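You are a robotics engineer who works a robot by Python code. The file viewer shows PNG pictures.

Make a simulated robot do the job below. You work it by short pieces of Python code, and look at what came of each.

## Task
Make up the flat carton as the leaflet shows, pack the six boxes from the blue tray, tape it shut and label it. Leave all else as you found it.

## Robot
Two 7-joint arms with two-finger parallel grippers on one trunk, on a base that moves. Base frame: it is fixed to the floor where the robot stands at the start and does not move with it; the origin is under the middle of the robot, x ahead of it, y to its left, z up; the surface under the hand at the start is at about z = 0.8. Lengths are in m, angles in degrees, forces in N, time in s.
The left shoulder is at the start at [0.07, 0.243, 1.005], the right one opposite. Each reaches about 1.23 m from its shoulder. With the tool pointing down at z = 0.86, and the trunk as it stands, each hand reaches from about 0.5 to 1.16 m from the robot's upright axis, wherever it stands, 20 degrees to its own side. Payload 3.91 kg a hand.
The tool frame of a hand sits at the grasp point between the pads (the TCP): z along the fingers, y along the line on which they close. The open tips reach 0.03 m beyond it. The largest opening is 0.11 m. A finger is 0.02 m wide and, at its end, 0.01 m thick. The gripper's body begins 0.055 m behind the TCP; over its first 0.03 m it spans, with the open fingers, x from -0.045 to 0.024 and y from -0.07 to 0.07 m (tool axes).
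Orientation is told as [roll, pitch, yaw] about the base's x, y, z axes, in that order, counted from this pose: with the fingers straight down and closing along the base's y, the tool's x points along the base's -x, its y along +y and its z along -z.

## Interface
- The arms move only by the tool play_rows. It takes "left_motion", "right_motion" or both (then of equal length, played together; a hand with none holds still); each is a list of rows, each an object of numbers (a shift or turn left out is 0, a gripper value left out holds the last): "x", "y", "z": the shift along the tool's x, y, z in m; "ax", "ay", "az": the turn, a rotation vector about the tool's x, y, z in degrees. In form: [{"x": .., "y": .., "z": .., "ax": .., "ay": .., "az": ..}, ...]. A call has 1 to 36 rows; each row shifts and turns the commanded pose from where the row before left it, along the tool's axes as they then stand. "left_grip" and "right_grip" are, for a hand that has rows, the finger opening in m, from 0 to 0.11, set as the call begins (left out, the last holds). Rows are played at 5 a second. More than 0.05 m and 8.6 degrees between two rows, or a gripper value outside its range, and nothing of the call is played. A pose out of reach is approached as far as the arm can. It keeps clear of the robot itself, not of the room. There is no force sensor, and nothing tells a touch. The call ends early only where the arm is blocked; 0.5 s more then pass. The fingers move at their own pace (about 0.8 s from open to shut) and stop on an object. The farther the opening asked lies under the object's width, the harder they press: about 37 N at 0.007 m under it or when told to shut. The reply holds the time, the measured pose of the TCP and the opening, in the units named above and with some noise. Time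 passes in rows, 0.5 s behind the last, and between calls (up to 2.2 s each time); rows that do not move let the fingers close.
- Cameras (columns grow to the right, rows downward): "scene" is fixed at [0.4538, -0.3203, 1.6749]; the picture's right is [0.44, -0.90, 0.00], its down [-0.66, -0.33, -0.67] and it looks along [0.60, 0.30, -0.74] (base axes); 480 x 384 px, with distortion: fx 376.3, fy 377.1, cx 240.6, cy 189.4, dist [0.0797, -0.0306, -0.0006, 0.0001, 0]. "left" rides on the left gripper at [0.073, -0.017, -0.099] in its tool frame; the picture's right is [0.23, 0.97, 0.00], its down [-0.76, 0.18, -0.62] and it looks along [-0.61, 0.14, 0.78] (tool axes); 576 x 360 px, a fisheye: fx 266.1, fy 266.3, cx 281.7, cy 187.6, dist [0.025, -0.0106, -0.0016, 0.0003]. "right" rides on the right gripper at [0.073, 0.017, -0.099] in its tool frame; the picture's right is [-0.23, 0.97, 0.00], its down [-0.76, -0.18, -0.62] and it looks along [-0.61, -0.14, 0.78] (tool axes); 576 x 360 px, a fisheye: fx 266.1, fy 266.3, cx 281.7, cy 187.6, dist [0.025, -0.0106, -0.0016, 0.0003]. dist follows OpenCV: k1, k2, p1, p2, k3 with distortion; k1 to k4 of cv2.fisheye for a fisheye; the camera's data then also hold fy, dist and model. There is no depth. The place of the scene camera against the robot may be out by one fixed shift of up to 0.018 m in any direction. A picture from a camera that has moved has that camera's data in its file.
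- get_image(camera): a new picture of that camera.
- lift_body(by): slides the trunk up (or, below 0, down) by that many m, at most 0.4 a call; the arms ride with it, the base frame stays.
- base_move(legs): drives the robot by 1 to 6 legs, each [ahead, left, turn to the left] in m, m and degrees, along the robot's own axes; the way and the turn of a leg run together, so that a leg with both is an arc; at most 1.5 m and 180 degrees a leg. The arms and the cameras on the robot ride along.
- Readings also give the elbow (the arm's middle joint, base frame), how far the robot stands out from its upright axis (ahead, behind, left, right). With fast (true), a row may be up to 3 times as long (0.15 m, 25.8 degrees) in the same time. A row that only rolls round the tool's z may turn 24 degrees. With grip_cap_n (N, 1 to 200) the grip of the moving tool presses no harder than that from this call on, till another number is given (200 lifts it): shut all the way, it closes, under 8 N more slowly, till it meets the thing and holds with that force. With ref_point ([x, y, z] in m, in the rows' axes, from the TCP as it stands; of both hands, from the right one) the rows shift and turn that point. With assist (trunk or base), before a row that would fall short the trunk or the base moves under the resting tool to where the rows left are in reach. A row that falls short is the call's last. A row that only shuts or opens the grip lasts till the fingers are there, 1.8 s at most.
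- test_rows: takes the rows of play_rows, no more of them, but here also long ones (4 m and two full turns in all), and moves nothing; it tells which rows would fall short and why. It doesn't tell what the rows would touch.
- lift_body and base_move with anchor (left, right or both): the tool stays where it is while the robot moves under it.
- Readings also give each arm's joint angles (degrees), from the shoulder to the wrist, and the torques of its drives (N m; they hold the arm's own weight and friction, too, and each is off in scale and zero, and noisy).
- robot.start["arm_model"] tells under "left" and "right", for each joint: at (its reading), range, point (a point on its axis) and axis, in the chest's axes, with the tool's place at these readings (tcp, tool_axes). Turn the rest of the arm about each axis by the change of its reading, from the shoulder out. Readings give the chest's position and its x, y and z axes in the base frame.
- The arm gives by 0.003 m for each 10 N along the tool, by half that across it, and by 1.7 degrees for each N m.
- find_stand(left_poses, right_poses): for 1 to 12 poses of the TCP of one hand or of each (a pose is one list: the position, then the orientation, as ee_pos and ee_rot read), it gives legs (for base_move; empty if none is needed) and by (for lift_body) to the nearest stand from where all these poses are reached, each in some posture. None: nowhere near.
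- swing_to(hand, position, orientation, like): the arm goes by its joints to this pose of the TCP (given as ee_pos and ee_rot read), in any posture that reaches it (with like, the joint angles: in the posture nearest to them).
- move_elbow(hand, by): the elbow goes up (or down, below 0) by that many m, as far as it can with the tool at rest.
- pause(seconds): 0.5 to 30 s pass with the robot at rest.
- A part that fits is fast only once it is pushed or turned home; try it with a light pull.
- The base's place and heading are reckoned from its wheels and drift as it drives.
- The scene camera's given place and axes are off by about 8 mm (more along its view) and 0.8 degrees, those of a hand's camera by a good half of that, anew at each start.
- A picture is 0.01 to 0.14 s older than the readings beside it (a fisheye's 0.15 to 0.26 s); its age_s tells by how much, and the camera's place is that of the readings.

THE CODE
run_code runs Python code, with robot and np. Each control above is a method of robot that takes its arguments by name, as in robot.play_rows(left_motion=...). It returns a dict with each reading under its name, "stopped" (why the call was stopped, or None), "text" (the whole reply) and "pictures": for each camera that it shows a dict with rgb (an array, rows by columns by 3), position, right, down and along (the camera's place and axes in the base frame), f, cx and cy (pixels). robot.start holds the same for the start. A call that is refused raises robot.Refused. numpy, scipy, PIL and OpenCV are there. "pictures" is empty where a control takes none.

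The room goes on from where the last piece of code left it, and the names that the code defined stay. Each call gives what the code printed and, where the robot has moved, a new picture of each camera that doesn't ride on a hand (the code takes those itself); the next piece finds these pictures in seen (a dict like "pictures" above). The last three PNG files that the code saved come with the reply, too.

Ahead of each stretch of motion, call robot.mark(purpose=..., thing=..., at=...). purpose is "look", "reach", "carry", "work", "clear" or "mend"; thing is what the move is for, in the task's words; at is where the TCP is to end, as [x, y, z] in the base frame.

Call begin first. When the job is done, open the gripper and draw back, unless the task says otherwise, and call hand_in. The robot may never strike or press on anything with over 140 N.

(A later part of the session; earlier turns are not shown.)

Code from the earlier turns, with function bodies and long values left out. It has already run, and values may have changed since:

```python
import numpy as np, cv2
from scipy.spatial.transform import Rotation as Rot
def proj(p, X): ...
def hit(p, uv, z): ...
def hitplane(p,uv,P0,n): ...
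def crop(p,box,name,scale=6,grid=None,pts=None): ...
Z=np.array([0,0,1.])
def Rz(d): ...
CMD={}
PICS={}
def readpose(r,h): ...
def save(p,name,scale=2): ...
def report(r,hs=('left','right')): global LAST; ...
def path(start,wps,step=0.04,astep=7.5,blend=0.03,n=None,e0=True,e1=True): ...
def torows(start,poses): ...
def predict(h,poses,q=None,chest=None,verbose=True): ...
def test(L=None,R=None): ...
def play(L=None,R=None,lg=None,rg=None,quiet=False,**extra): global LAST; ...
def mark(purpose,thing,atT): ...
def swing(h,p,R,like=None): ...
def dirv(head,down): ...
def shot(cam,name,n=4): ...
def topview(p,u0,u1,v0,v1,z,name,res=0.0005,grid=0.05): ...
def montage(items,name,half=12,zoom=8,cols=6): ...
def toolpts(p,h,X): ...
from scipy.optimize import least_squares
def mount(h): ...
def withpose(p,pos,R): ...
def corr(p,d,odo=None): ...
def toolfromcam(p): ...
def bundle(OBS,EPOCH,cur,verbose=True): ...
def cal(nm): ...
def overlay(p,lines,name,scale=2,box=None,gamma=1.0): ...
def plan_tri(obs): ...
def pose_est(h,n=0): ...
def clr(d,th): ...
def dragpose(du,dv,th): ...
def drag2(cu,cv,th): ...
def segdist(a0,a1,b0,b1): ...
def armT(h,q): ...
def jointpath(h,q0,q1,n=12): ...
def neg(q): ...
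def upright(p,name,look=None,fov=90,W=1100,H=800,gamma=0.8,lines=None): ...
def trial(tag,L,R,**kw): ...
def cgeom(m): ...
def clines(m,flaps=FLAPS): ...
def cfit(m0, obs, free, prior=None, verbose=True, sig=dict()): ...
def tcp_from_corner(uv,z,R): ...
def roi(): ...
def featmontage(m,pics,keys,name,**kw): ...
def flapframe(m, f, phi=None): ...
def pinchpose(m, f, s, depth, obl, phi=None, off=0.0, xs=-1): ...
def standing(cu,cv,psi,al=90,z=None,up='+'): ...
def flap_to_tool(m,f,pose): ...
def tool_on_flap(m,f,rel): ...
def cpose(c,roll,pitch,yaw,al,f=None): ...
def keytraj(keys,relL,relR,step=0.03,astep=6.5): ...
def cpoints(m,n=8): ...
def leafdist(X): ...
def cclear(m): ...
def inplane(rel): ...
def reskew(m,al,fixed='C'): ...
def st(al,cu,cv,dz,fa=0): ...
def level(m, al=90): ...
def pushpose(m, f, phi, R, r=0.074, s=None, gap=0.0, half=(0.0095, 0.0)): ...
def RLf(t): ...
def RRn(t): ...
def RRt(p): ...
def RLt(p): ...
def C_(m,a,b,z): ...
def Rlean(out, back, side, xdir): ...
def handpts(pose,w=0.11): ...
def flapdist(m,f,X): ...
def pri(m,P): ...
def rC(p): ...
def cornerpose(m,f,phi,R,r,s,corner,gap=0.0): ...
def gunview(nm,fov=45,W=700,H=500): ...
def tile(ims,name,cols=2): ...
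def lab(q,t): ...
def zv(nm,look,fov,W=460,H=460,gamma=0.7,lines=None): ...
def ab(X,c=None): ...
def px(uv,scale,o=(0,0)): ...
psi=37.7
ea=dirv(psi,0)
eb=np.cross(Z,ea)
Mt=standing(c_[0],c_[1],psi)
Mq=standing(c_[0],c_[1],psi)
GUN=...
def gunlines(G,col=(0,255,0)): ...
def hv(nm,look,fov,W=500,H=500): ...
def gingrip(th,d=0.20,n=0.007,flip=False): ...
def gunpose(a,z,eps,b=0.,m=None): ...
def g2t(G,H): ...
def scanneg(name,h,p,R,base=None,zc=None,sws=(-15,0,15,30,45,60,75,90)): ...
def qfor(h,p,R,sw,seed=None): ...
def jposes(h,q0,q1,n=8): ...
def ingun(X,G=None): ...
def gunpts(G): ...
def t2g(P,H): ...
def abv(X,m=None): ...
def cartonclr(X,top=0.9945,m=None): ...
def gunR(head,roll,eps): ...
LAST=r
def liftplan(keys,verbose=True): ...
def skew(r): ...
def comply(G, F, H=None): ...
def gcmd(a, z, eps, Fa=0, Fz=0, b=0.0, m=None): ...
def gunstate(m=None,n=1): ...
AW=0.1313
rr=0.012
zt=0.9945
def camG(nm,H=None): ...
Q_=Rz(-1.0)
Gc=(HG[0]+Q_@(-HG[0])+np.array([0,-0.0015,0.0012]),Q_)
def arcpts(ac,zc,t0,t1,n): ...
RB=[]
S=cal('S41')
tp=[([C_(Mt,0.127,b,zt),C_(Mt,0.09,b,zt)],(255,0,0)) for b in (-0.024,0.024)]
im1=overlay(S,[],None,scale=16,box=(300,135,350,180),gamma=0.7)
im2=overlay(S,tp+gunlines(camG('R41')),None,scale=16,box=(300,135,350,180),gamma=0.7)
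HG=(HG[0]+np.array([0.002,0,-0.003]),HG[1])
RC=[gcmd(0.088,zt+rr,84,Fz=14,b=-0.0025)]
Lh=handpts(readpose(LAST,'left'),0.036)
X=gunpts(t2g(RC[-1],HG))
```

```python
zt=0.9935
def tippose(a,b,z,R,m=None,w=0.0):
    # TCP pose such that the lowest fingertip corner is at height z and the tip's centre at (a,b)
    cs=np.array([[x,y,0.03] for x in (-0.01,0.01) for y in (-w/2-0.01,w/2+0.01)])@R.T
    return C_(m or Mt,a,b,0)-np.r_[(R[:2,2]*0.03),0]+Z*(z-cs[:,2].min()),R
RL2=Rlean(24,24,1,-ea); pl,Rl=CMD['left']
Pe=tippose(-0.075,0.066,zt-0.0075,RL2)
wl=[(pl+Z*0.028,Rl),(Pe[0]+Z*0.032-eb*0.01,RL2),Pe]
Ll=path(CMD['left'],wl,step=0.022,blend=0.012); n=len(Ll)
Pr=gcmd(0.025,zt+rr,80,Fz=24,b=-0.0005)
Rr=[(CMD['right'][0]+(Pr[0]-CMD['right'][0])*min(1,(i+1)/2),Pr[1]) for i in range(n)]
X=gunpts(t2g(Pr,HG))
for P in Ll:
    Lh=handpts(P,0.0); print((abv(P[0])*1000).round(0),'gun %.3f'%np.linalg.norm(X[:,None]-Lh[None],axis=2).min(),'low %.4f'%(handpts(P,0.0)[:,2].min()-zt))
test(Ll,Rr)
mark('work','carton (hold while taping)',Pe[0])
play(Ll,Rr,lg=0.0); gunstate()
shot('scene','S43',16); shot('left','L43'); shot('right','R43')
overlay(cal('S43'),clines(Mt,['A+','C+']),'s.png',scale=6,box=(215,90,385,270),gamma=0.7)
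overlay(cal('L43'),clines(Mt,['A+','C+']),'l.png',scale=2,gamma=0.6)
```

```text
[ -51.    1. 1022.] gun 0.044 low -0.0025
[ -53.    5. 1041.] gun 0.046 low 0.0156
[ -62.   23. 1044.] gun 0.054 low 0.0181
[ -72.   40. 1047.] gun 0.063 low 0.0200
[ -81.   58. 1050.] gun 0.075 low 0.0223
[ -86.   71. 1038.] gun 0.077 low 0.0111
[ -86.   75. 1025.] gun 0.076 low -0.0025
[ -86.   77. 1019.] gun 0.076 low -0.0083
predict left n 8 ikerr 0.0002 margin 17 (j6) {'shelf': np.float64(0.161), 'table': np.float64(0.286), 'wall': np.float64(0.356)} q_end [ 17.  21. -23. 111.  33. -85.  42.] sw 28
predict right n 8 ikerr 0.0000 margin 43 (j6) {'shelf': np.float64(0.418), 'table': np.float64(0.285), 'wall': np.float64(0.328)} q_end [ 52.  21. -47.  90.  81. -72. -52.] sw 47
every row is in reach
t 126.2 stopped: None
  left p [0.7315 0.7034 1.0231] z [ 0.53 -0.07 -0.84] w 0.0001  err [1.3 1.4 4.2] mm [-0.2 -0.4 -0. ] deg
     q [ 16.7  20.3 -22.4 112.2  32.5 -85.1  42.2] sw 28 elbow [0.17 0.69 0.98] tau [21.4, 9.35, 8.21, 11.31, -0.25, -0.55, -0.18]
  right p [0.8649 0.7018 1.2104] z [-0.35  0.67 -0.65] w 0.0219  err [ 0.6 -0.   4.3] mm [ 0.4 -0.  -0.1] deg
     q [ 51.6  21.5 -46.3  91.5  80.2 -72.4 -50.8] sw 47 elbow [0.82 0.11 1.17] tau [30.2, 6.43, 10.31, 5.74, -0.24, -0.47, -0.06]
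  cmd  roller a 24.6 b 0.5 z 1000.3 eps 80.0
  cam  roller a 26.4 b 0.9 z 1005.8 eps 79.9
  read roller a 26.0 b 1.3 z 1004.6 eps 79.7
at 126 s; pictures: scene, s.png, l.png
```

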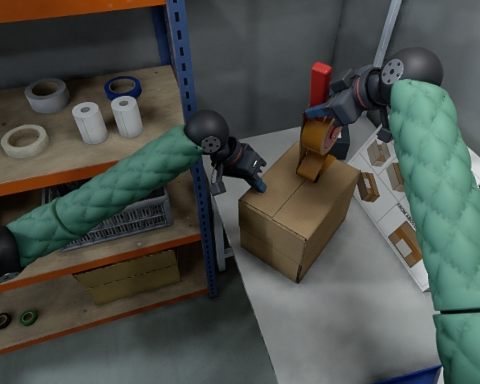

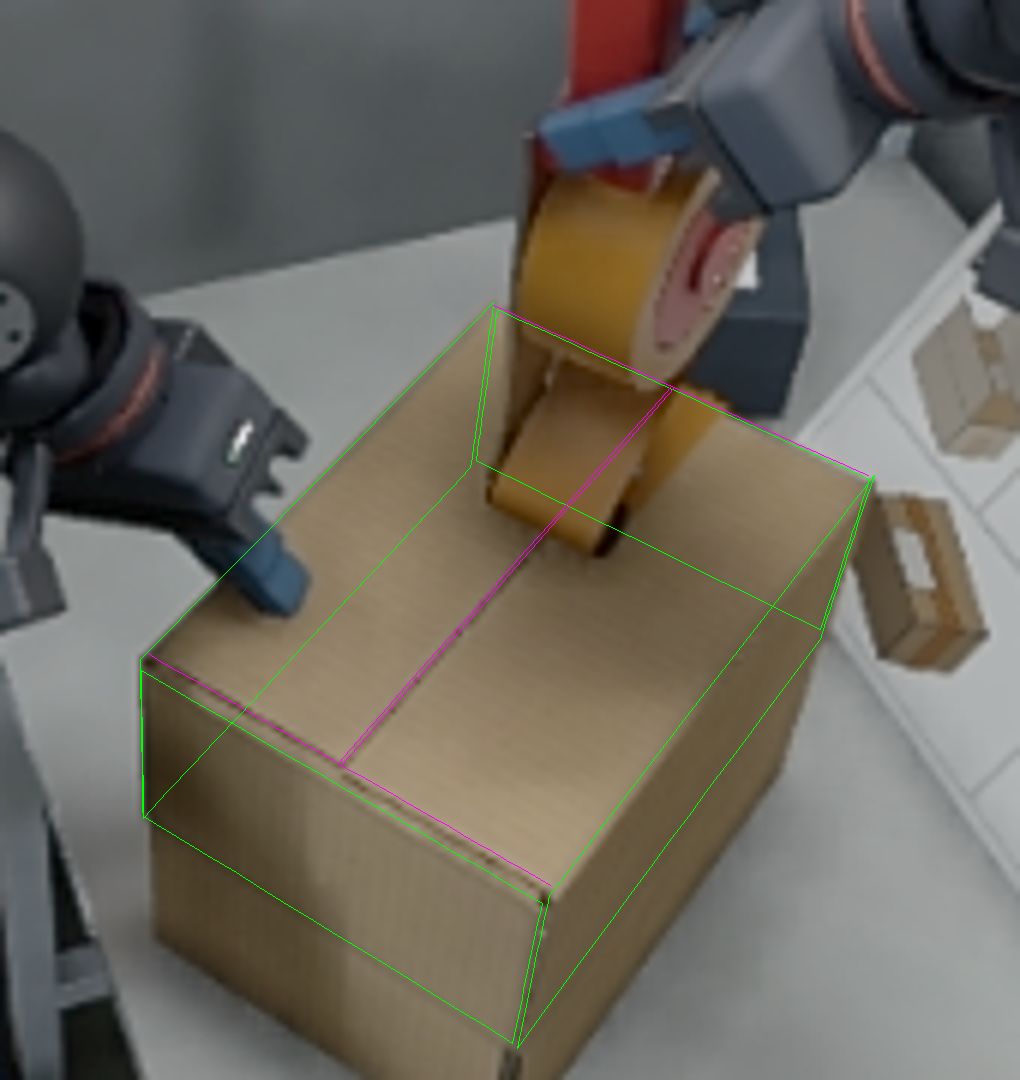

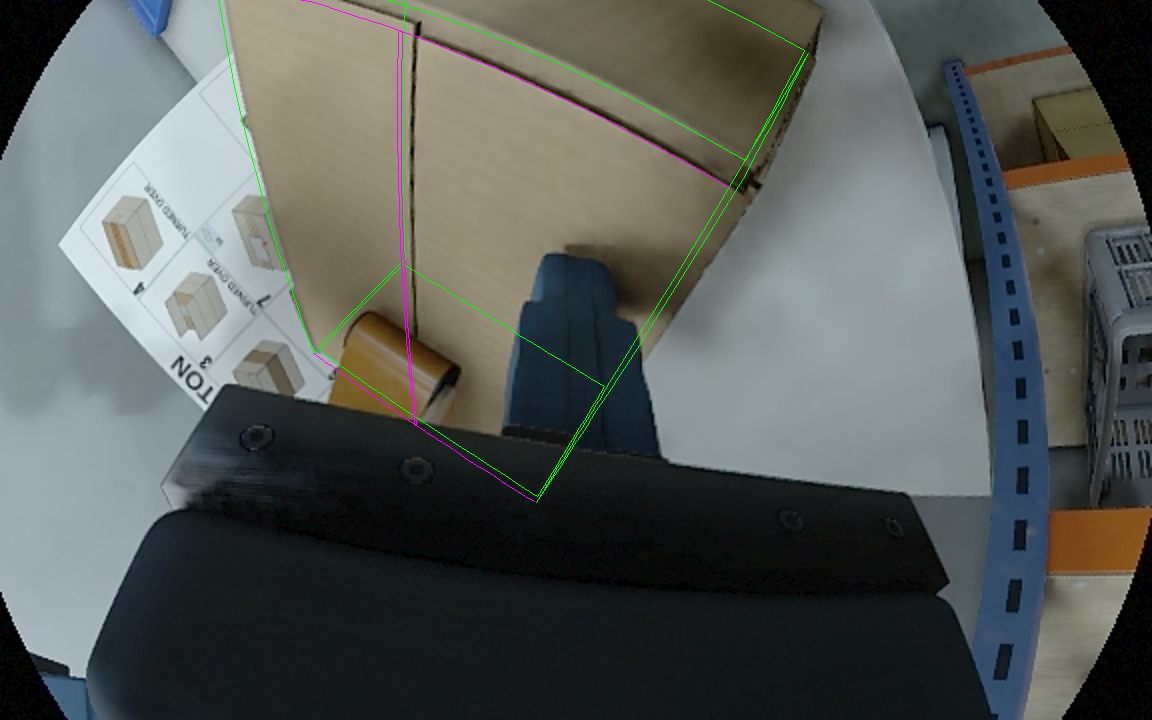

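```python
zt=0.9932
RD=[]
for a,e,F in ((0.016,77.5,13),(-0.005,72,13),(-0.028,66,12),(-0.051,60,11),(-0.074,54,10),(-0.096,48.5,9),(-0.114,44,8.5),(-0.126,41,8)): RD.append(gcmd(a,zt+rr,e,Fz=F,b=0.0))
for (a,z,t),e,F in zip(arcpts(-0.1292,0.9915,115,180,4),(39,38,37,36),(7,6.5,6,6)):
    RD.append(gcmd(a-0.002*np.cos(t)**2,z+0.001*np.sin(t)**2,e,Fa=F*np.cos(t),Fz=F*np.sin(t)))
for z in (0.980,0.965,0.950,0.936,0.928,0.9255): RD.append(gcmd(-AW-rr,z,36,Fa=-6))
pl,Rl=CMD['left']; Ll=[(pl-Z*0.0035*min(1,(i+1)/3),Rl) for i in range(len(RD))]
Lh=handpts(Ll[-1],0.0)
for P in RD: G=t2g(P,HG); print((abv(G[0])*1000).round(1),'gun-left %.3f'%np.linalg.norm(gunpts(G)[:,None]-Lh[None],axis=2).min())
test(Ll,RD)
mark('work','tape on the carton bottom',RD[-1][0])
play(Ll,RD); gunstate()
shot('scene','S44',16); shot('left','L44'); shot('right','R44')
overlay(cal('S44'),clines(Mt,['A+','C+']),'s.png',scale=6,box=(205,120,385,300),gamma=0.7)
overlay(cal('L44'),[],'l.png',scale=2,gamma=0.6)
```

```text
[  15.1    0.5 1002.3] gun-left 0.063
[  -7.4    0.5 1002. ] gun-left 0.031
[ -31.5    0.4 1001.7] gun-left 0.015
[ -55.4    0.4 1001.2] gun-left 0.028
[ -78.8    0.3 1000.6] gun-left 0.003
[-100.9    0.2 1000.2] gun-left 0.015
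[-118.9    0.2  999.7] gun-left 0.015
[-130.7    0.2  999.6] gun-left 0.006
[-135.8    0.2 1000.2] gun-left 0.011
[-137.6    0.3  999.6] gun-left 0.012
[-138.7    0.3  997.6] gun-left 0.012
[-138.3    0.2  995.1] gun-left 0.011
[-138.4    0.2  983.6] gun-left 0.009
[-138.4    0.2  968.6] gun-left 0.006
[-138.4    0.2  953.6] gun-left 0.011
[-138.4    0.2  939.6] gun-left 0.016
[-138.4    0.2  931.6] gun-left 0.021
[-138.4    0.2  929.1] gun-left 0.022
predict left n 18 ikerr 0.0000 margin 30 (j6) {'shelf': np.float64(0.18), 'table': np.float64(0.309), 'wall': np.float64(0.375)} q_end [ 17.  20. -23. 111.  32. -84.  42.] sw 28
predict right n 18 ikerr 0.0002 margin 9 (j4) {'shelf': np.float64(0.418), 'table': np.float64(0.167), 'wall': np.float64(0.347)} q_end [ 16.  38. -52. 130.  29. -38. -54.] sw 49
every row is in reach
t 130.2 stopped: None
  left p [0.7355 0.7039 1.0232] z [ 0.54 -0.06 -0.84] w 0.0001  err [5.3 1.9 7.8] mm [ 0.2 -1.   0.3] deg
     q [ 17.   20.1 -22.5 111.2  32.1 -84.1  41.9] sw 27 elbow [0.17 0.68 0.98] tau [11.65, 9.06, 3.29, 10.4, 1.17, -2.92, -0.15]
  right p [0.6187 0.5126 1.0828] z [-0.02  0.94 -0.34] w 0.0318  err [-4.8 -2.8  9. ] mm [ 2.9 -2.6  0.8] deg
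     q [ 15.7  38.5 -52.  130.9  26.5 -35.4 -54.8] sw 49 elbow [ 0.66 -0.16  1.04] tau [12.59, 23.58, 9.96, -2.76, 0.39, -2.07, 1.09]
  cmd  roller a -138.4 b 0.2 z 929.1 eps 36.0
  cam  roller a -133.8 b 5.5 z 946.8 eps 32.1
  read roller a -134.6 b 4.9 z 948.3 eps 32.1
at 130 s; pictures: scene, s.png, l.png
```

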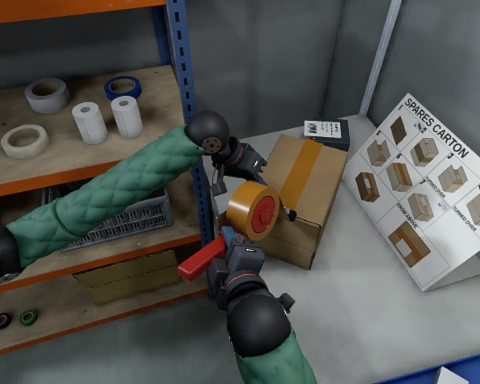

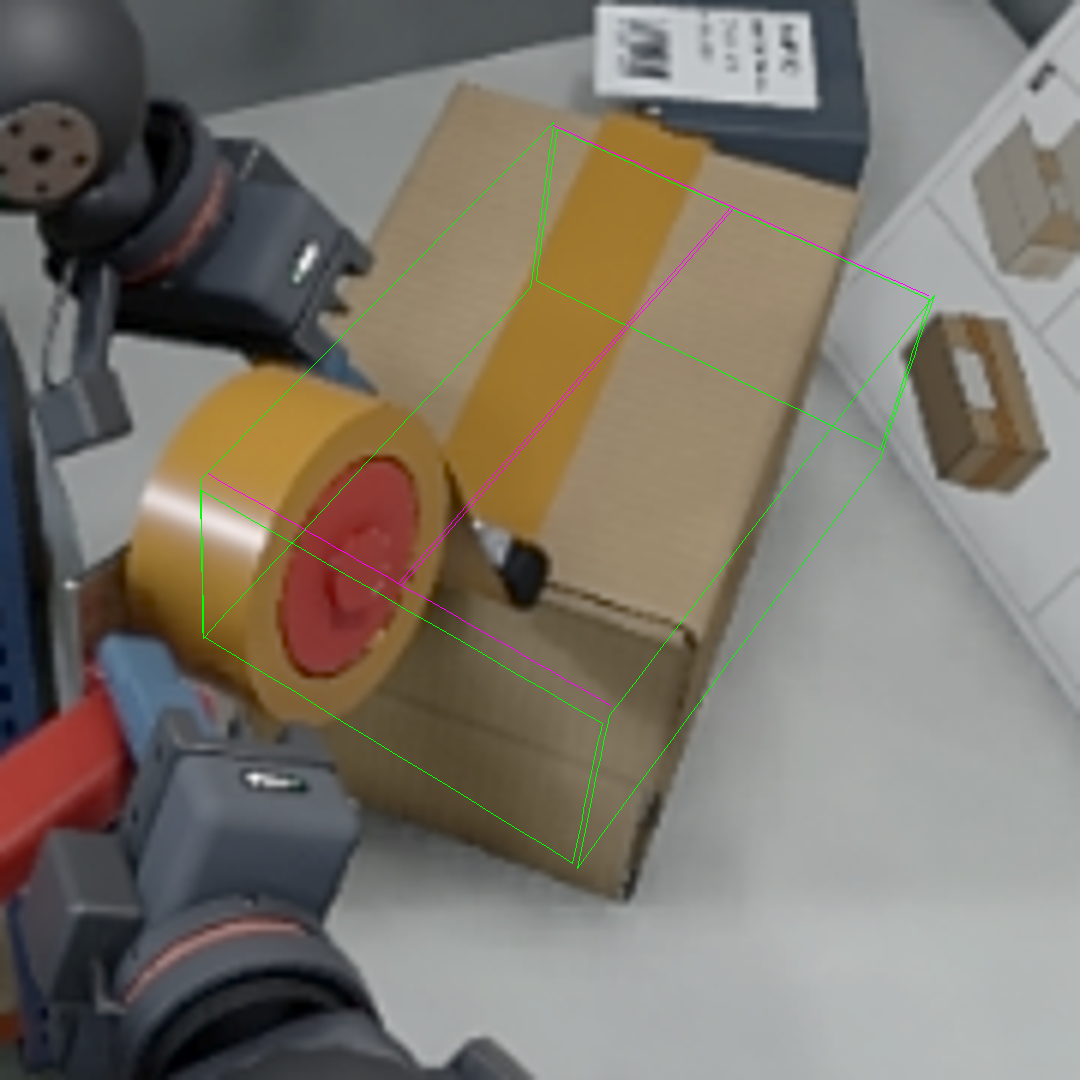

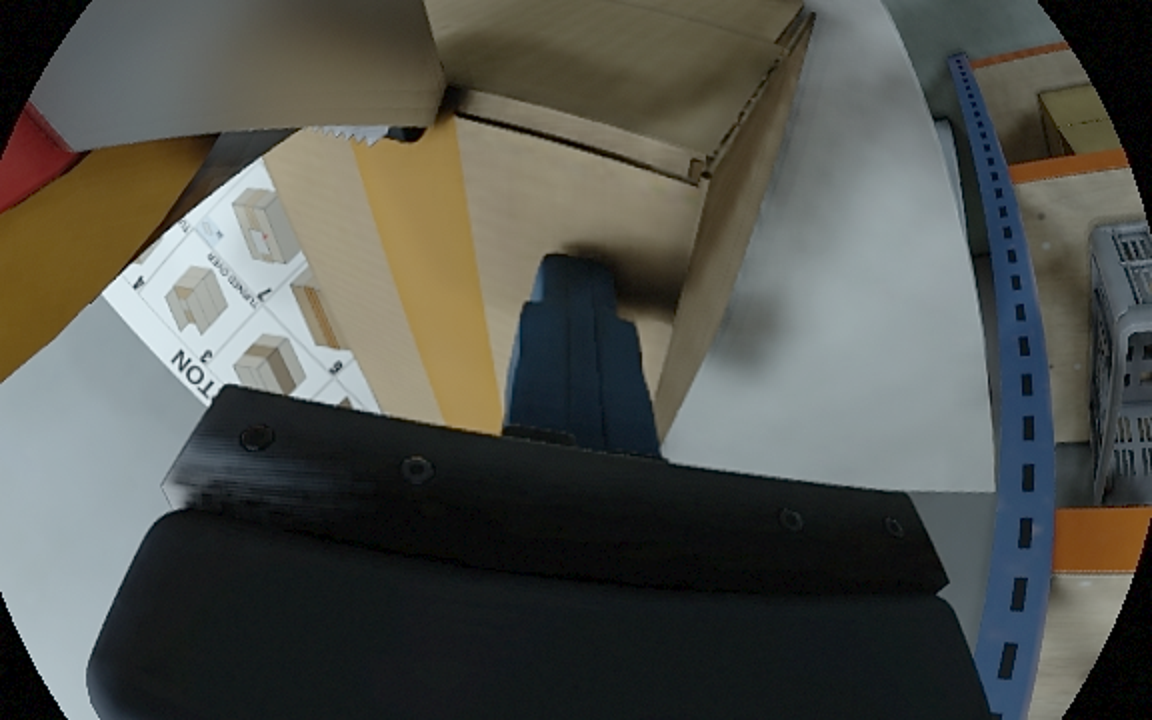

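```python
S=cal('S44'); Lq=cal('L44')
pts=dict(FL=(463,85),FR=(860,190),NR=(700,632),tFL=(605,117),tFR=(712,150),tNR=(540,535))
for k,uv in pts.items(): print(k,(abv(hit(S,px(uv,6,(205,120)),0.9935))*1000).round(1))
print('NRbot',(abv(hit(S,px((628,895),6,(205,120)),0.80))*1000).round(1))
for k,uv in dict(NLflap=(697,183),tNL=(457,117),tL2=(500,432),tR=(354,148),tR2=(440,422)).items(): print(k,(abv(hit(Lq,px(uv,2),0.9935))*1000).round(1))
overlay(cal('R44'),gunlines(camG('R44')),'r.png',scale=2,gamma=0.7)
overlay(S,gunlines(camG('R44')),'s.png',scale=10,box=(200,170,320,290),gamma=0.7)
overlay(Lq,[],'l.png',scale=7,box=(130,0,290,110),gamma=0.6)
```

```text
FL [127.  137.  993.5]
FR [169.3 -37.8 993.5]
NR [-78.9 -98.4 993.5]
tFL [146.   74.3 993.5]
tFR [154.7  25.5 993.5]
tNR [-75.1 -28.6 993.5]
NRbot [-75.9 -95.1 800. ]
NLflap [-118.6   80.6  993.5]
tNL [-102.7   18.2  993.5]
tL2 [ 69.   53.5 993.5]
tR [-72.  -22.4 993.5]
tR2 [109.8  15.5 993.5]
at 130 s; pictures: r.png, s.png, l.png
```

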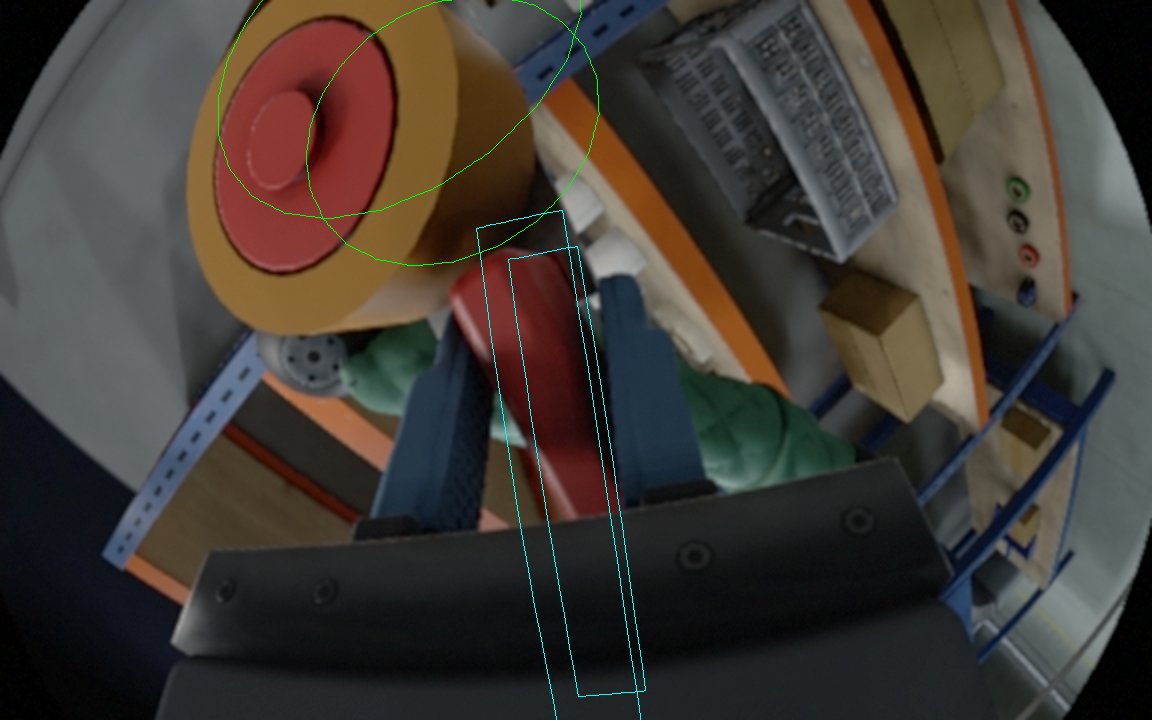

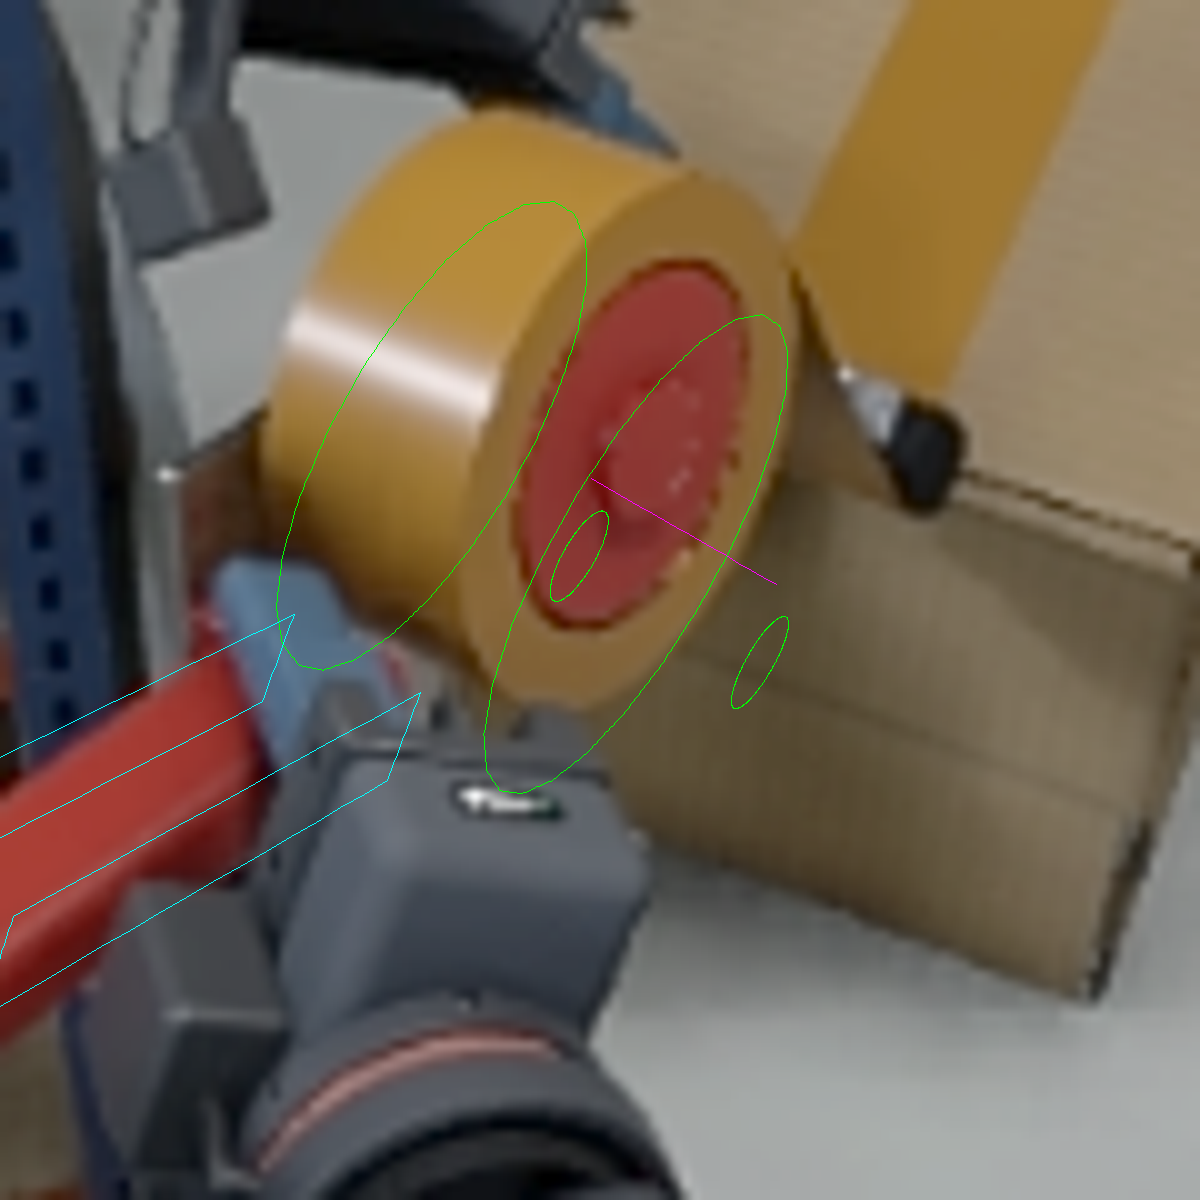

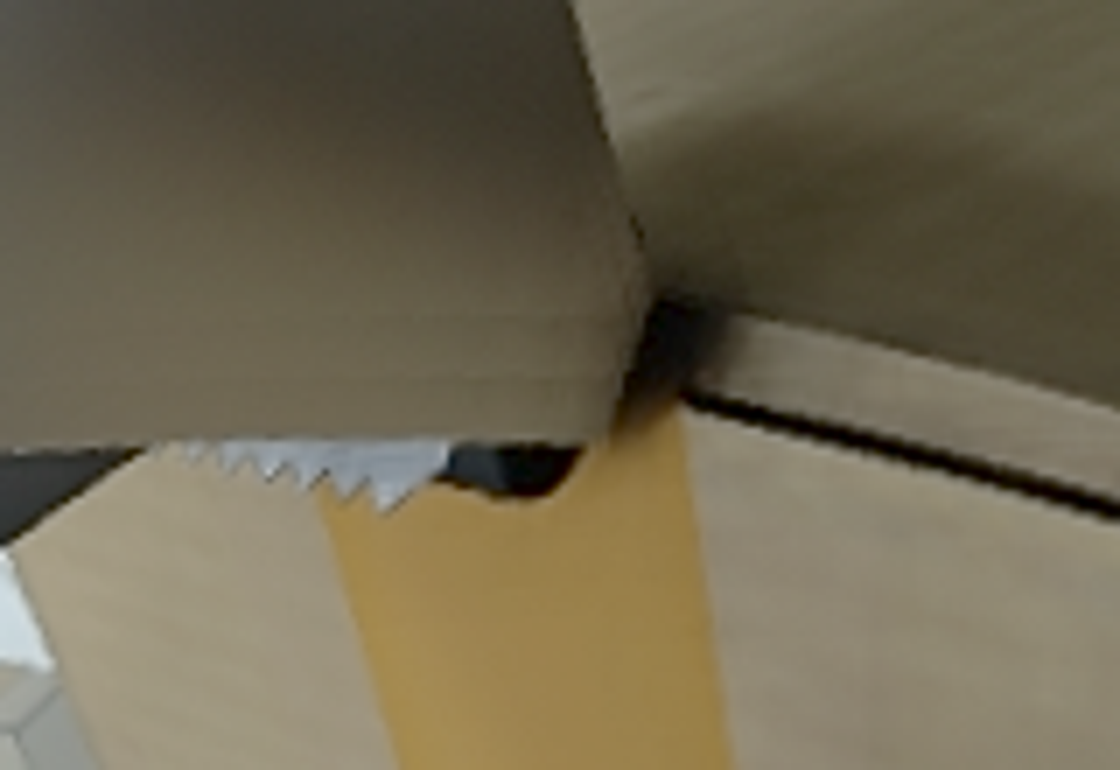

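```python
def redcircle(p,thr=None):
    # outline of the red hub disc in a hand picture
    im=p['rgb'].astype(float); r,g,b=im[...,0],im[...,1],im[...,2]
    m=((r-g)/(r+g+1)>0.30)&((g-b)/(r+1)<0.12)&(r>15)
    m=cv2.morphologyEx(m.astype(np.uint8),cv2.MORPH_CLOSE,np.ones((3,3)))
    n,l,st,ce=cv2.connectedComponentsWithStats(m); ks=[k for k in range(1,n) if st[k,4]>1500]
    k=min(ks,key=lambda k:ce[k][1]); cs,_=cv2.findContours((l==k).astype(np.uint8),cv2.RETR_EXTERNAL,cv2.CHAIN_APPROX_NONE)
    c=max(cs,key=len)[:,0,:].astype(float); return c[c[:,1]>1.5]
def circres(p,uvs,G,c2,n,rad):
    out=[]
    for uv in uvs:
        X=ingun(hitplane(p,uv,G[0]+G[1][:,2]*n,G[1][:,2]),G); out.append(np.hypot(*(X[:2]-c2))-rad)
    return np.array(out)
for nm in ('R41','R43','R44'):
    p=cal(nm); c=redcircle(p)[::6]; G=camG(nm)
    P=np.array([ingun(hitplane(p,uv,G[0]+G[1][:,2]*0.025,G[1][:,2]),G) for uv in c])
    A=np.c_[2*P[:,:2],np.ones(len(P))]; s=np.linalg.lstsq(A,(P[:,:2]**2).sum(1),rcond=None)[0]; rad=np.sqrt(s[2]+s[0]**2+s[1]**2)
    print(nm,len(c),s[:2].round(4),rad.round(4),np.std(np.hypot(*(P[:,:2]-s[:2]).T)).round(4))
S=cal('S44'); crop(S,(235,180,305,250),'a.png',scale=16,grid=10)
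```

```text
R41 37 [-0.1116  0.0577] 0.0341 0.0003
R43 37 [-0.1117  0.0579] 0.034 0.0003
R44 53 [-0.13    0.0818] 0.033 0.0033
at 130 s; pictures: a.png
```

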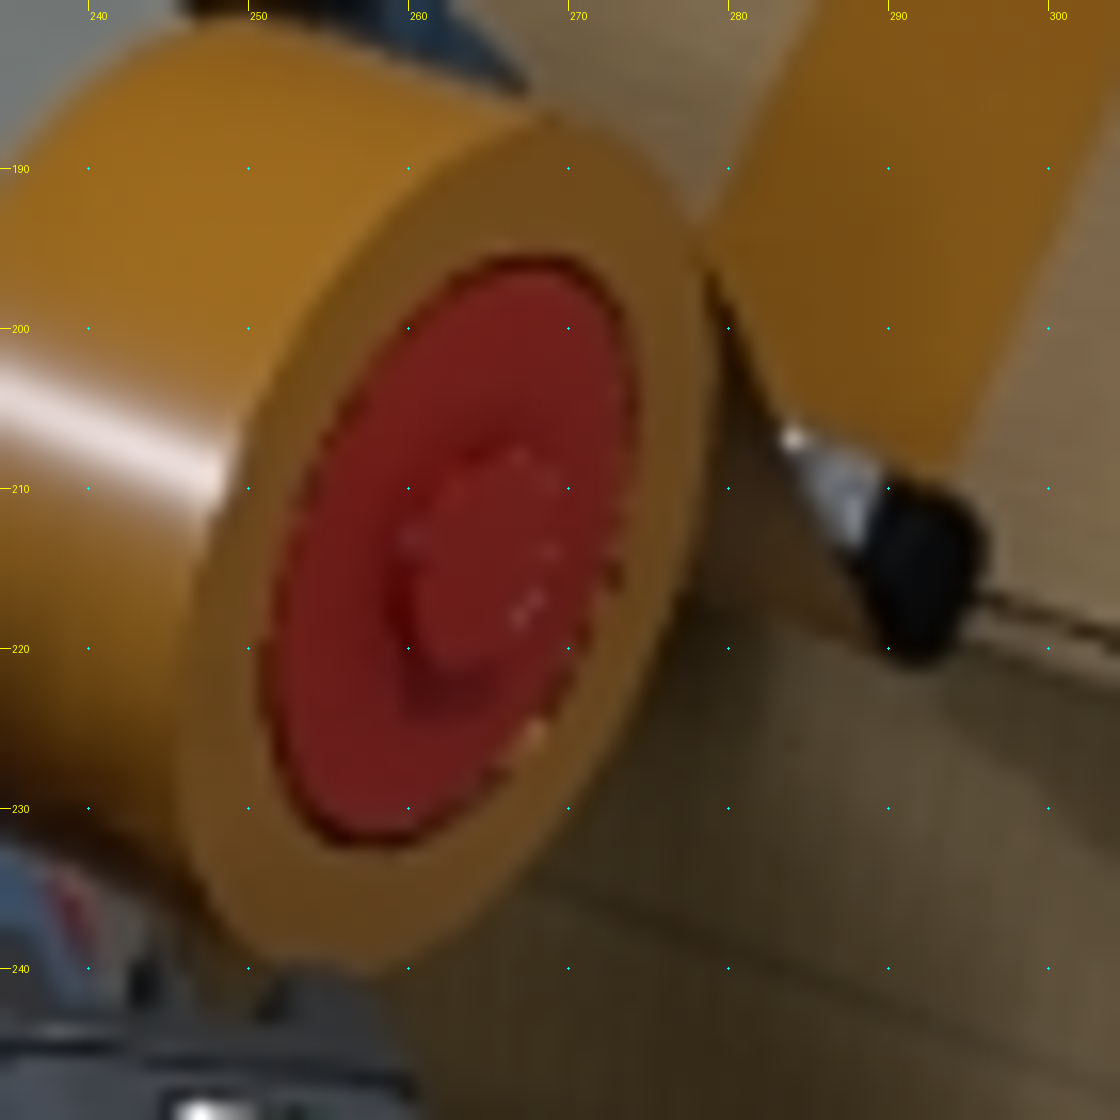

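```python
RH=0.0365
p=cal('R43'); c=redcircle(p)[::4]; G=camG('R43')
s=least_squares(lambda x:circres(p,c,G,x[:2],x[2],RH)*1000,[-0.105,0.058,0.02]); HUBc=s.x; print('hub in model frame via hand camera',HUBc.round(4),np.std(s.fun))
def movG(G,x,about):
    Q=G[1]@Rot.from_rotvec(np.radians(x[3:6])).as_matrix()@G[1].T
    return about+Q@(G[0]-about)+G[1]@x[:3]*0.001,Q@G[1]
def gunfit(rn,extra=None,sig=(5,5,5,15,15,15),verbose=True):
    p=cal(rn); c=redcircle(p)[::4]; G0_=camG(rn); tcp=toolfromcam(PICS[rn])[0]
    def res(x):
        G=movG(G0_,x,tcp); r=[circres(p,c,G,HUBc[:2],HUBc[2],RH)*1000/0.8,x/np.array(sig)]
        if extra: r.append(extra(G))
        return np.concatenate(r)
    s=least_squares(res,np.zeros(6)); G=movG(G0_,s.x,tcp)
    if verbose: print('gunfit',s.x.round(1),'sd',np.sqrt(np.diag(np.linalg.inv(s.jac.T@s.jac))).round(1),'rms %.2f'%np.std(s.fun), s.fun[-12:].round(1))
    return G
hs=[(267.5,196),(274,204),(271.5,217),(265.5,227.5),(257.5,232),(251.2,222),(254,208.5),(260,199)]
def ex(G): return np.r_[circres(S,hs,G,GUN['hub'],0.025,RH)*1000/2.0,(proj(S,G[0]+G[1][:,2]*0.027)-(292.4,215.5))/0.8]
G44=gunfit('R44',ex)
print('roller',(abv(G44[0])*1000).round(1),'g1',G44[1][:,0].round(3),'n',G44[1][:,2].round(3),'head of n',np.degrees(np.arctan2(G44[1][1,2],G44[1][0,2]))+90, 'eps',np.degrees(np.arcsin(-G44[1][2,0])))
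# carton
def rectfit(obs,m0,z=0.9935):
    # obs: (pic, uv, kind, value): a or b coordinate of the point on the top plane
    P=[(hit(p,uv,z),k,v) for p,uv,k,v in obs]
    def res(x):
        e1=dirv(x[2],0); e2=np.cross(Z,e1); return np.array([((X-np.r_[x[:2],z])@(e1 if k=='a' else e2)-v)*1000 for X,k,v in P])
    s=least_squares(res,[m0['c'][0],m0['c'][1],psi]); print(s.x.round(4),s.fun.round(1)); return s.x
o=(205,120)
obs=[(S,px((463,85),6,o),'a',0.127),(S,px((463,85),6,o),'b',0.090),(S,px((860,190),6,o),'a',0.127),(S,px((860,190),6,o),'b',-0.090),(S,px((700,632),6,o),'a',-0.127),(S,px((700,632),6,o),'b',-0.090),(S,(296,217),'a',-0.127),(S,(304,219.3),'a',-0.127),
 (Lq,px((697,183),2),'a',-0.127),(Lq,px((457,117),2),'a',-0.127)]
x=rectfit(obs,Mt)
overlay(S,gunlines(G44),'s.png',scale=10,box=(200,170,320,290),gamma=0.7)
overlay(Lq,gunlines(G44),'l.png',scale=3,box=(0,0,420,240),gamma=0.6)
```

```text
hub in model frame via hand camera [-0.1046  0.0613  0.0175] 0.2956944132313516
gunfit [ -4.5  -2.8  -2.4 -12.9  -7.   17.8] sd [0.8 1.2 0.9 0.3 0.3 0.8] rms 0.53 [-0.5  1.2 -0.3 -0.7 -1.6 -0.8  0.   0.8  1.3  1.4  1.4  0.6]
roller [-105.2  -16.8 1002.8] g1 [ 0.808  0.541 -0.236] n [ 0.587 -0.773  0.239] head of n 37.21836320964284 eps 13.63912444038128
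[ 0.8531  0.7243 50.947 ] [-0.5  0.6  0.7  0.8 -0.8 -1.4 -2.3 -1.4  1.6  2.8]
at 130 s; pictures: s.png, l.png
```

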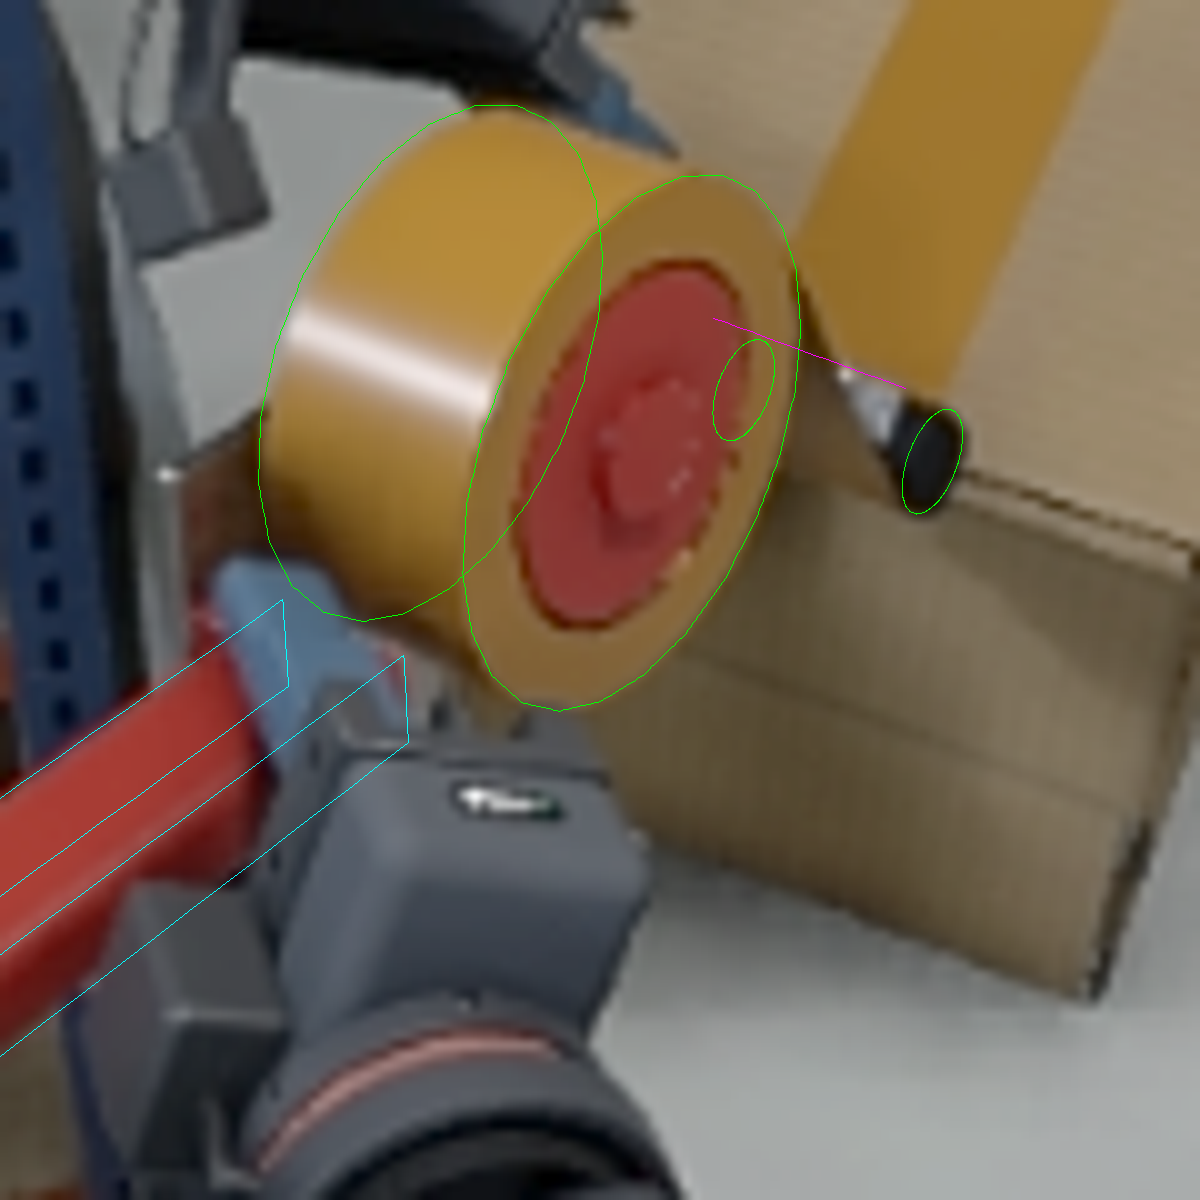

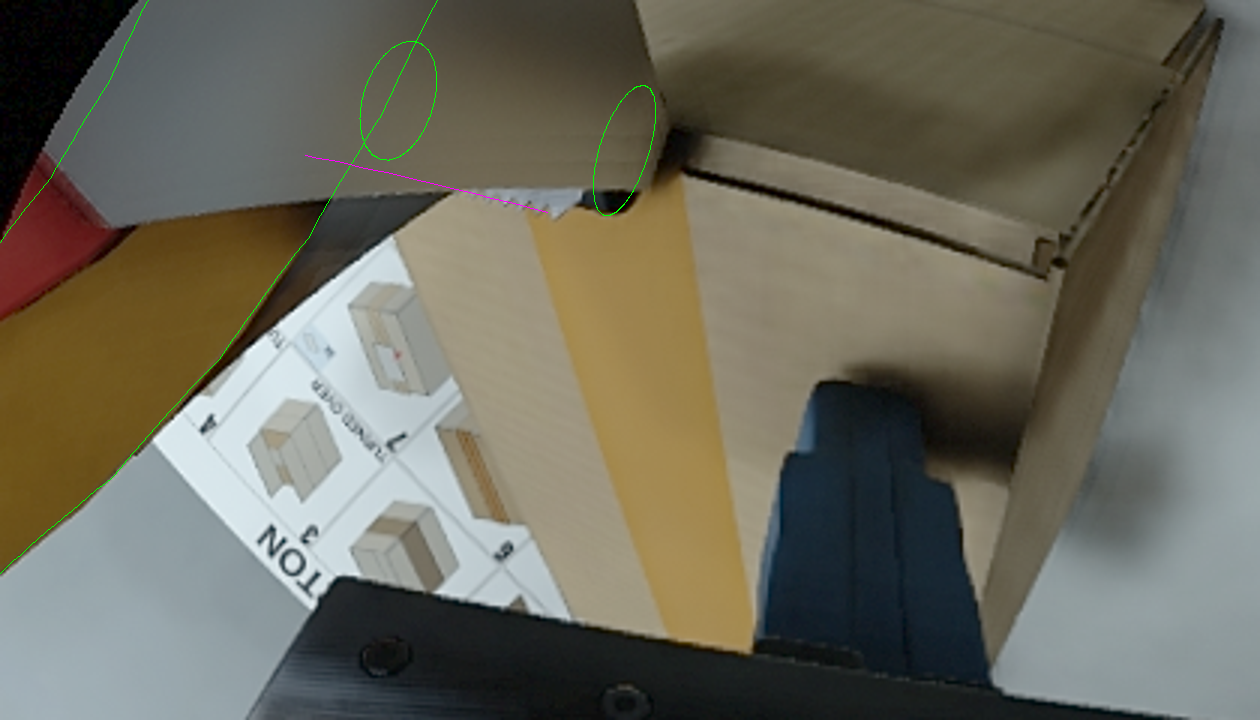

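```python
def setcarton(u,v,ps,up='+',z=None):
    global Mt,Mq,psi,ea,eb
    psi=ps; ea=dirv(psi,0); eb=np.cross(Z,ea)
    Mq=standing(u,v,psi,z=z,up=up); Mt=standing(u,v,psi,z=z,up=up); Mt['f']={'A+':90,'C+':90,'B+':90,'D+':90}
setcarton(*x); print('roller',(abv(G44[0])*1000).round(1),'left tip',(abv(readpose(LAST,'left')[0]+readpose(LAST,'left')[1][:,2]*0.03)*1000).round(1))
HG0=HG
def regrip(H,x):
    Gc=movG((np.zeros(3),np.eye(3)),np.array(x,float),H[0]); return Gc[1].T@(H[0]-Gc[0]),Gc[1].T@H[1]
HG=regrip(HG0,[-4.5,0,-2.4,0,-4,0])
Gt=(G44[0]+Z*0.005,gunR(41,90,30)); Pt=g2t(Gt,HG)
RE=path(CMD['right'],[Pt],n=8,blend=0)
print(CMD['right'][0],Pt[0]); test(R=RE)
mark('mend','tape gun (free the roller from the edge)',Pt[0])
play(R=RE); gunstate(); report(LAST,['left'])
shot('scene','S45',16); shot('left','L45'); shot('right','R45')
overlay(cal('S45'),clines(Mt,['A+','C+'])+gunlines(camG('R45')),'s.png',scale=6,box=(205,120,385,300),gamma=0.7)
overlay(cal('L45'),gunlines(camG('R45')),'l.png',scale=2,gamma=0.6)
overlay(cal('R45'),gunlines(camG('R45')),'r.png',scale=2,gamma=0.7)
```

```text
roller [-134.7   -5.9 1002.8] left tip [-81.1  64.6 998.1]
[0.62350801 0.51540443 1.07379584] [0.65939064 0.50757338 1.13403917]
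predict right n 8 ikerr 0.0002 margin 15 (j4) {'shelf': np.float64(0.556), 'table': np.float64(0.173), 'wall': np.float64(0.497)} q_end [ 27.  45. -56. 129.  43. -29. -61.] sw 60
every row is in reach
t 132.2 stopped: None
  right p [0.6589 0.5057 1.136 ] z [-0.11  0.95 -0.3 ] w 0.0216  err [-0.5 -1.9  2. ] mm [-0.2  0.2  0.2] deg
     q [ 26.1  45.2 -54.8 131.3  41.7 -30.2 -59.9] sw 60 elbow [ 0.73 -0.17  1.11] tau [19.49, 18.52, 13.37, 11.93, -0.3, 1.39, -0.18]
  cmd  roller a -134.7 b -5.9 z 1007.8 eps 30.4
  cam  roller a -135.6 b -6.2 z 1007.3 eps 30.8
  read roller a -137.0 b -6.2 z 1009.0 eps 30.6
t 132.2 stopped: None
  left p [0.7334 0.7026 1.0241] z [ 0.54 -0.06 -0.84] w 0.0001  err [3.2 0.6 8.7] mm [ 0.1 -0.5  0.1] deg
     q [ 16.9  20.3 -22.4 111.9  32.4 -85.   42.2] sw 28 elbow [0.17 0.68 0.98] tau [14.91, 8.88, 5.46, 8.82, 0.37, -1.46, -0.22]
at 132 s; pictures: scene, s.png, l.png, r.png
```

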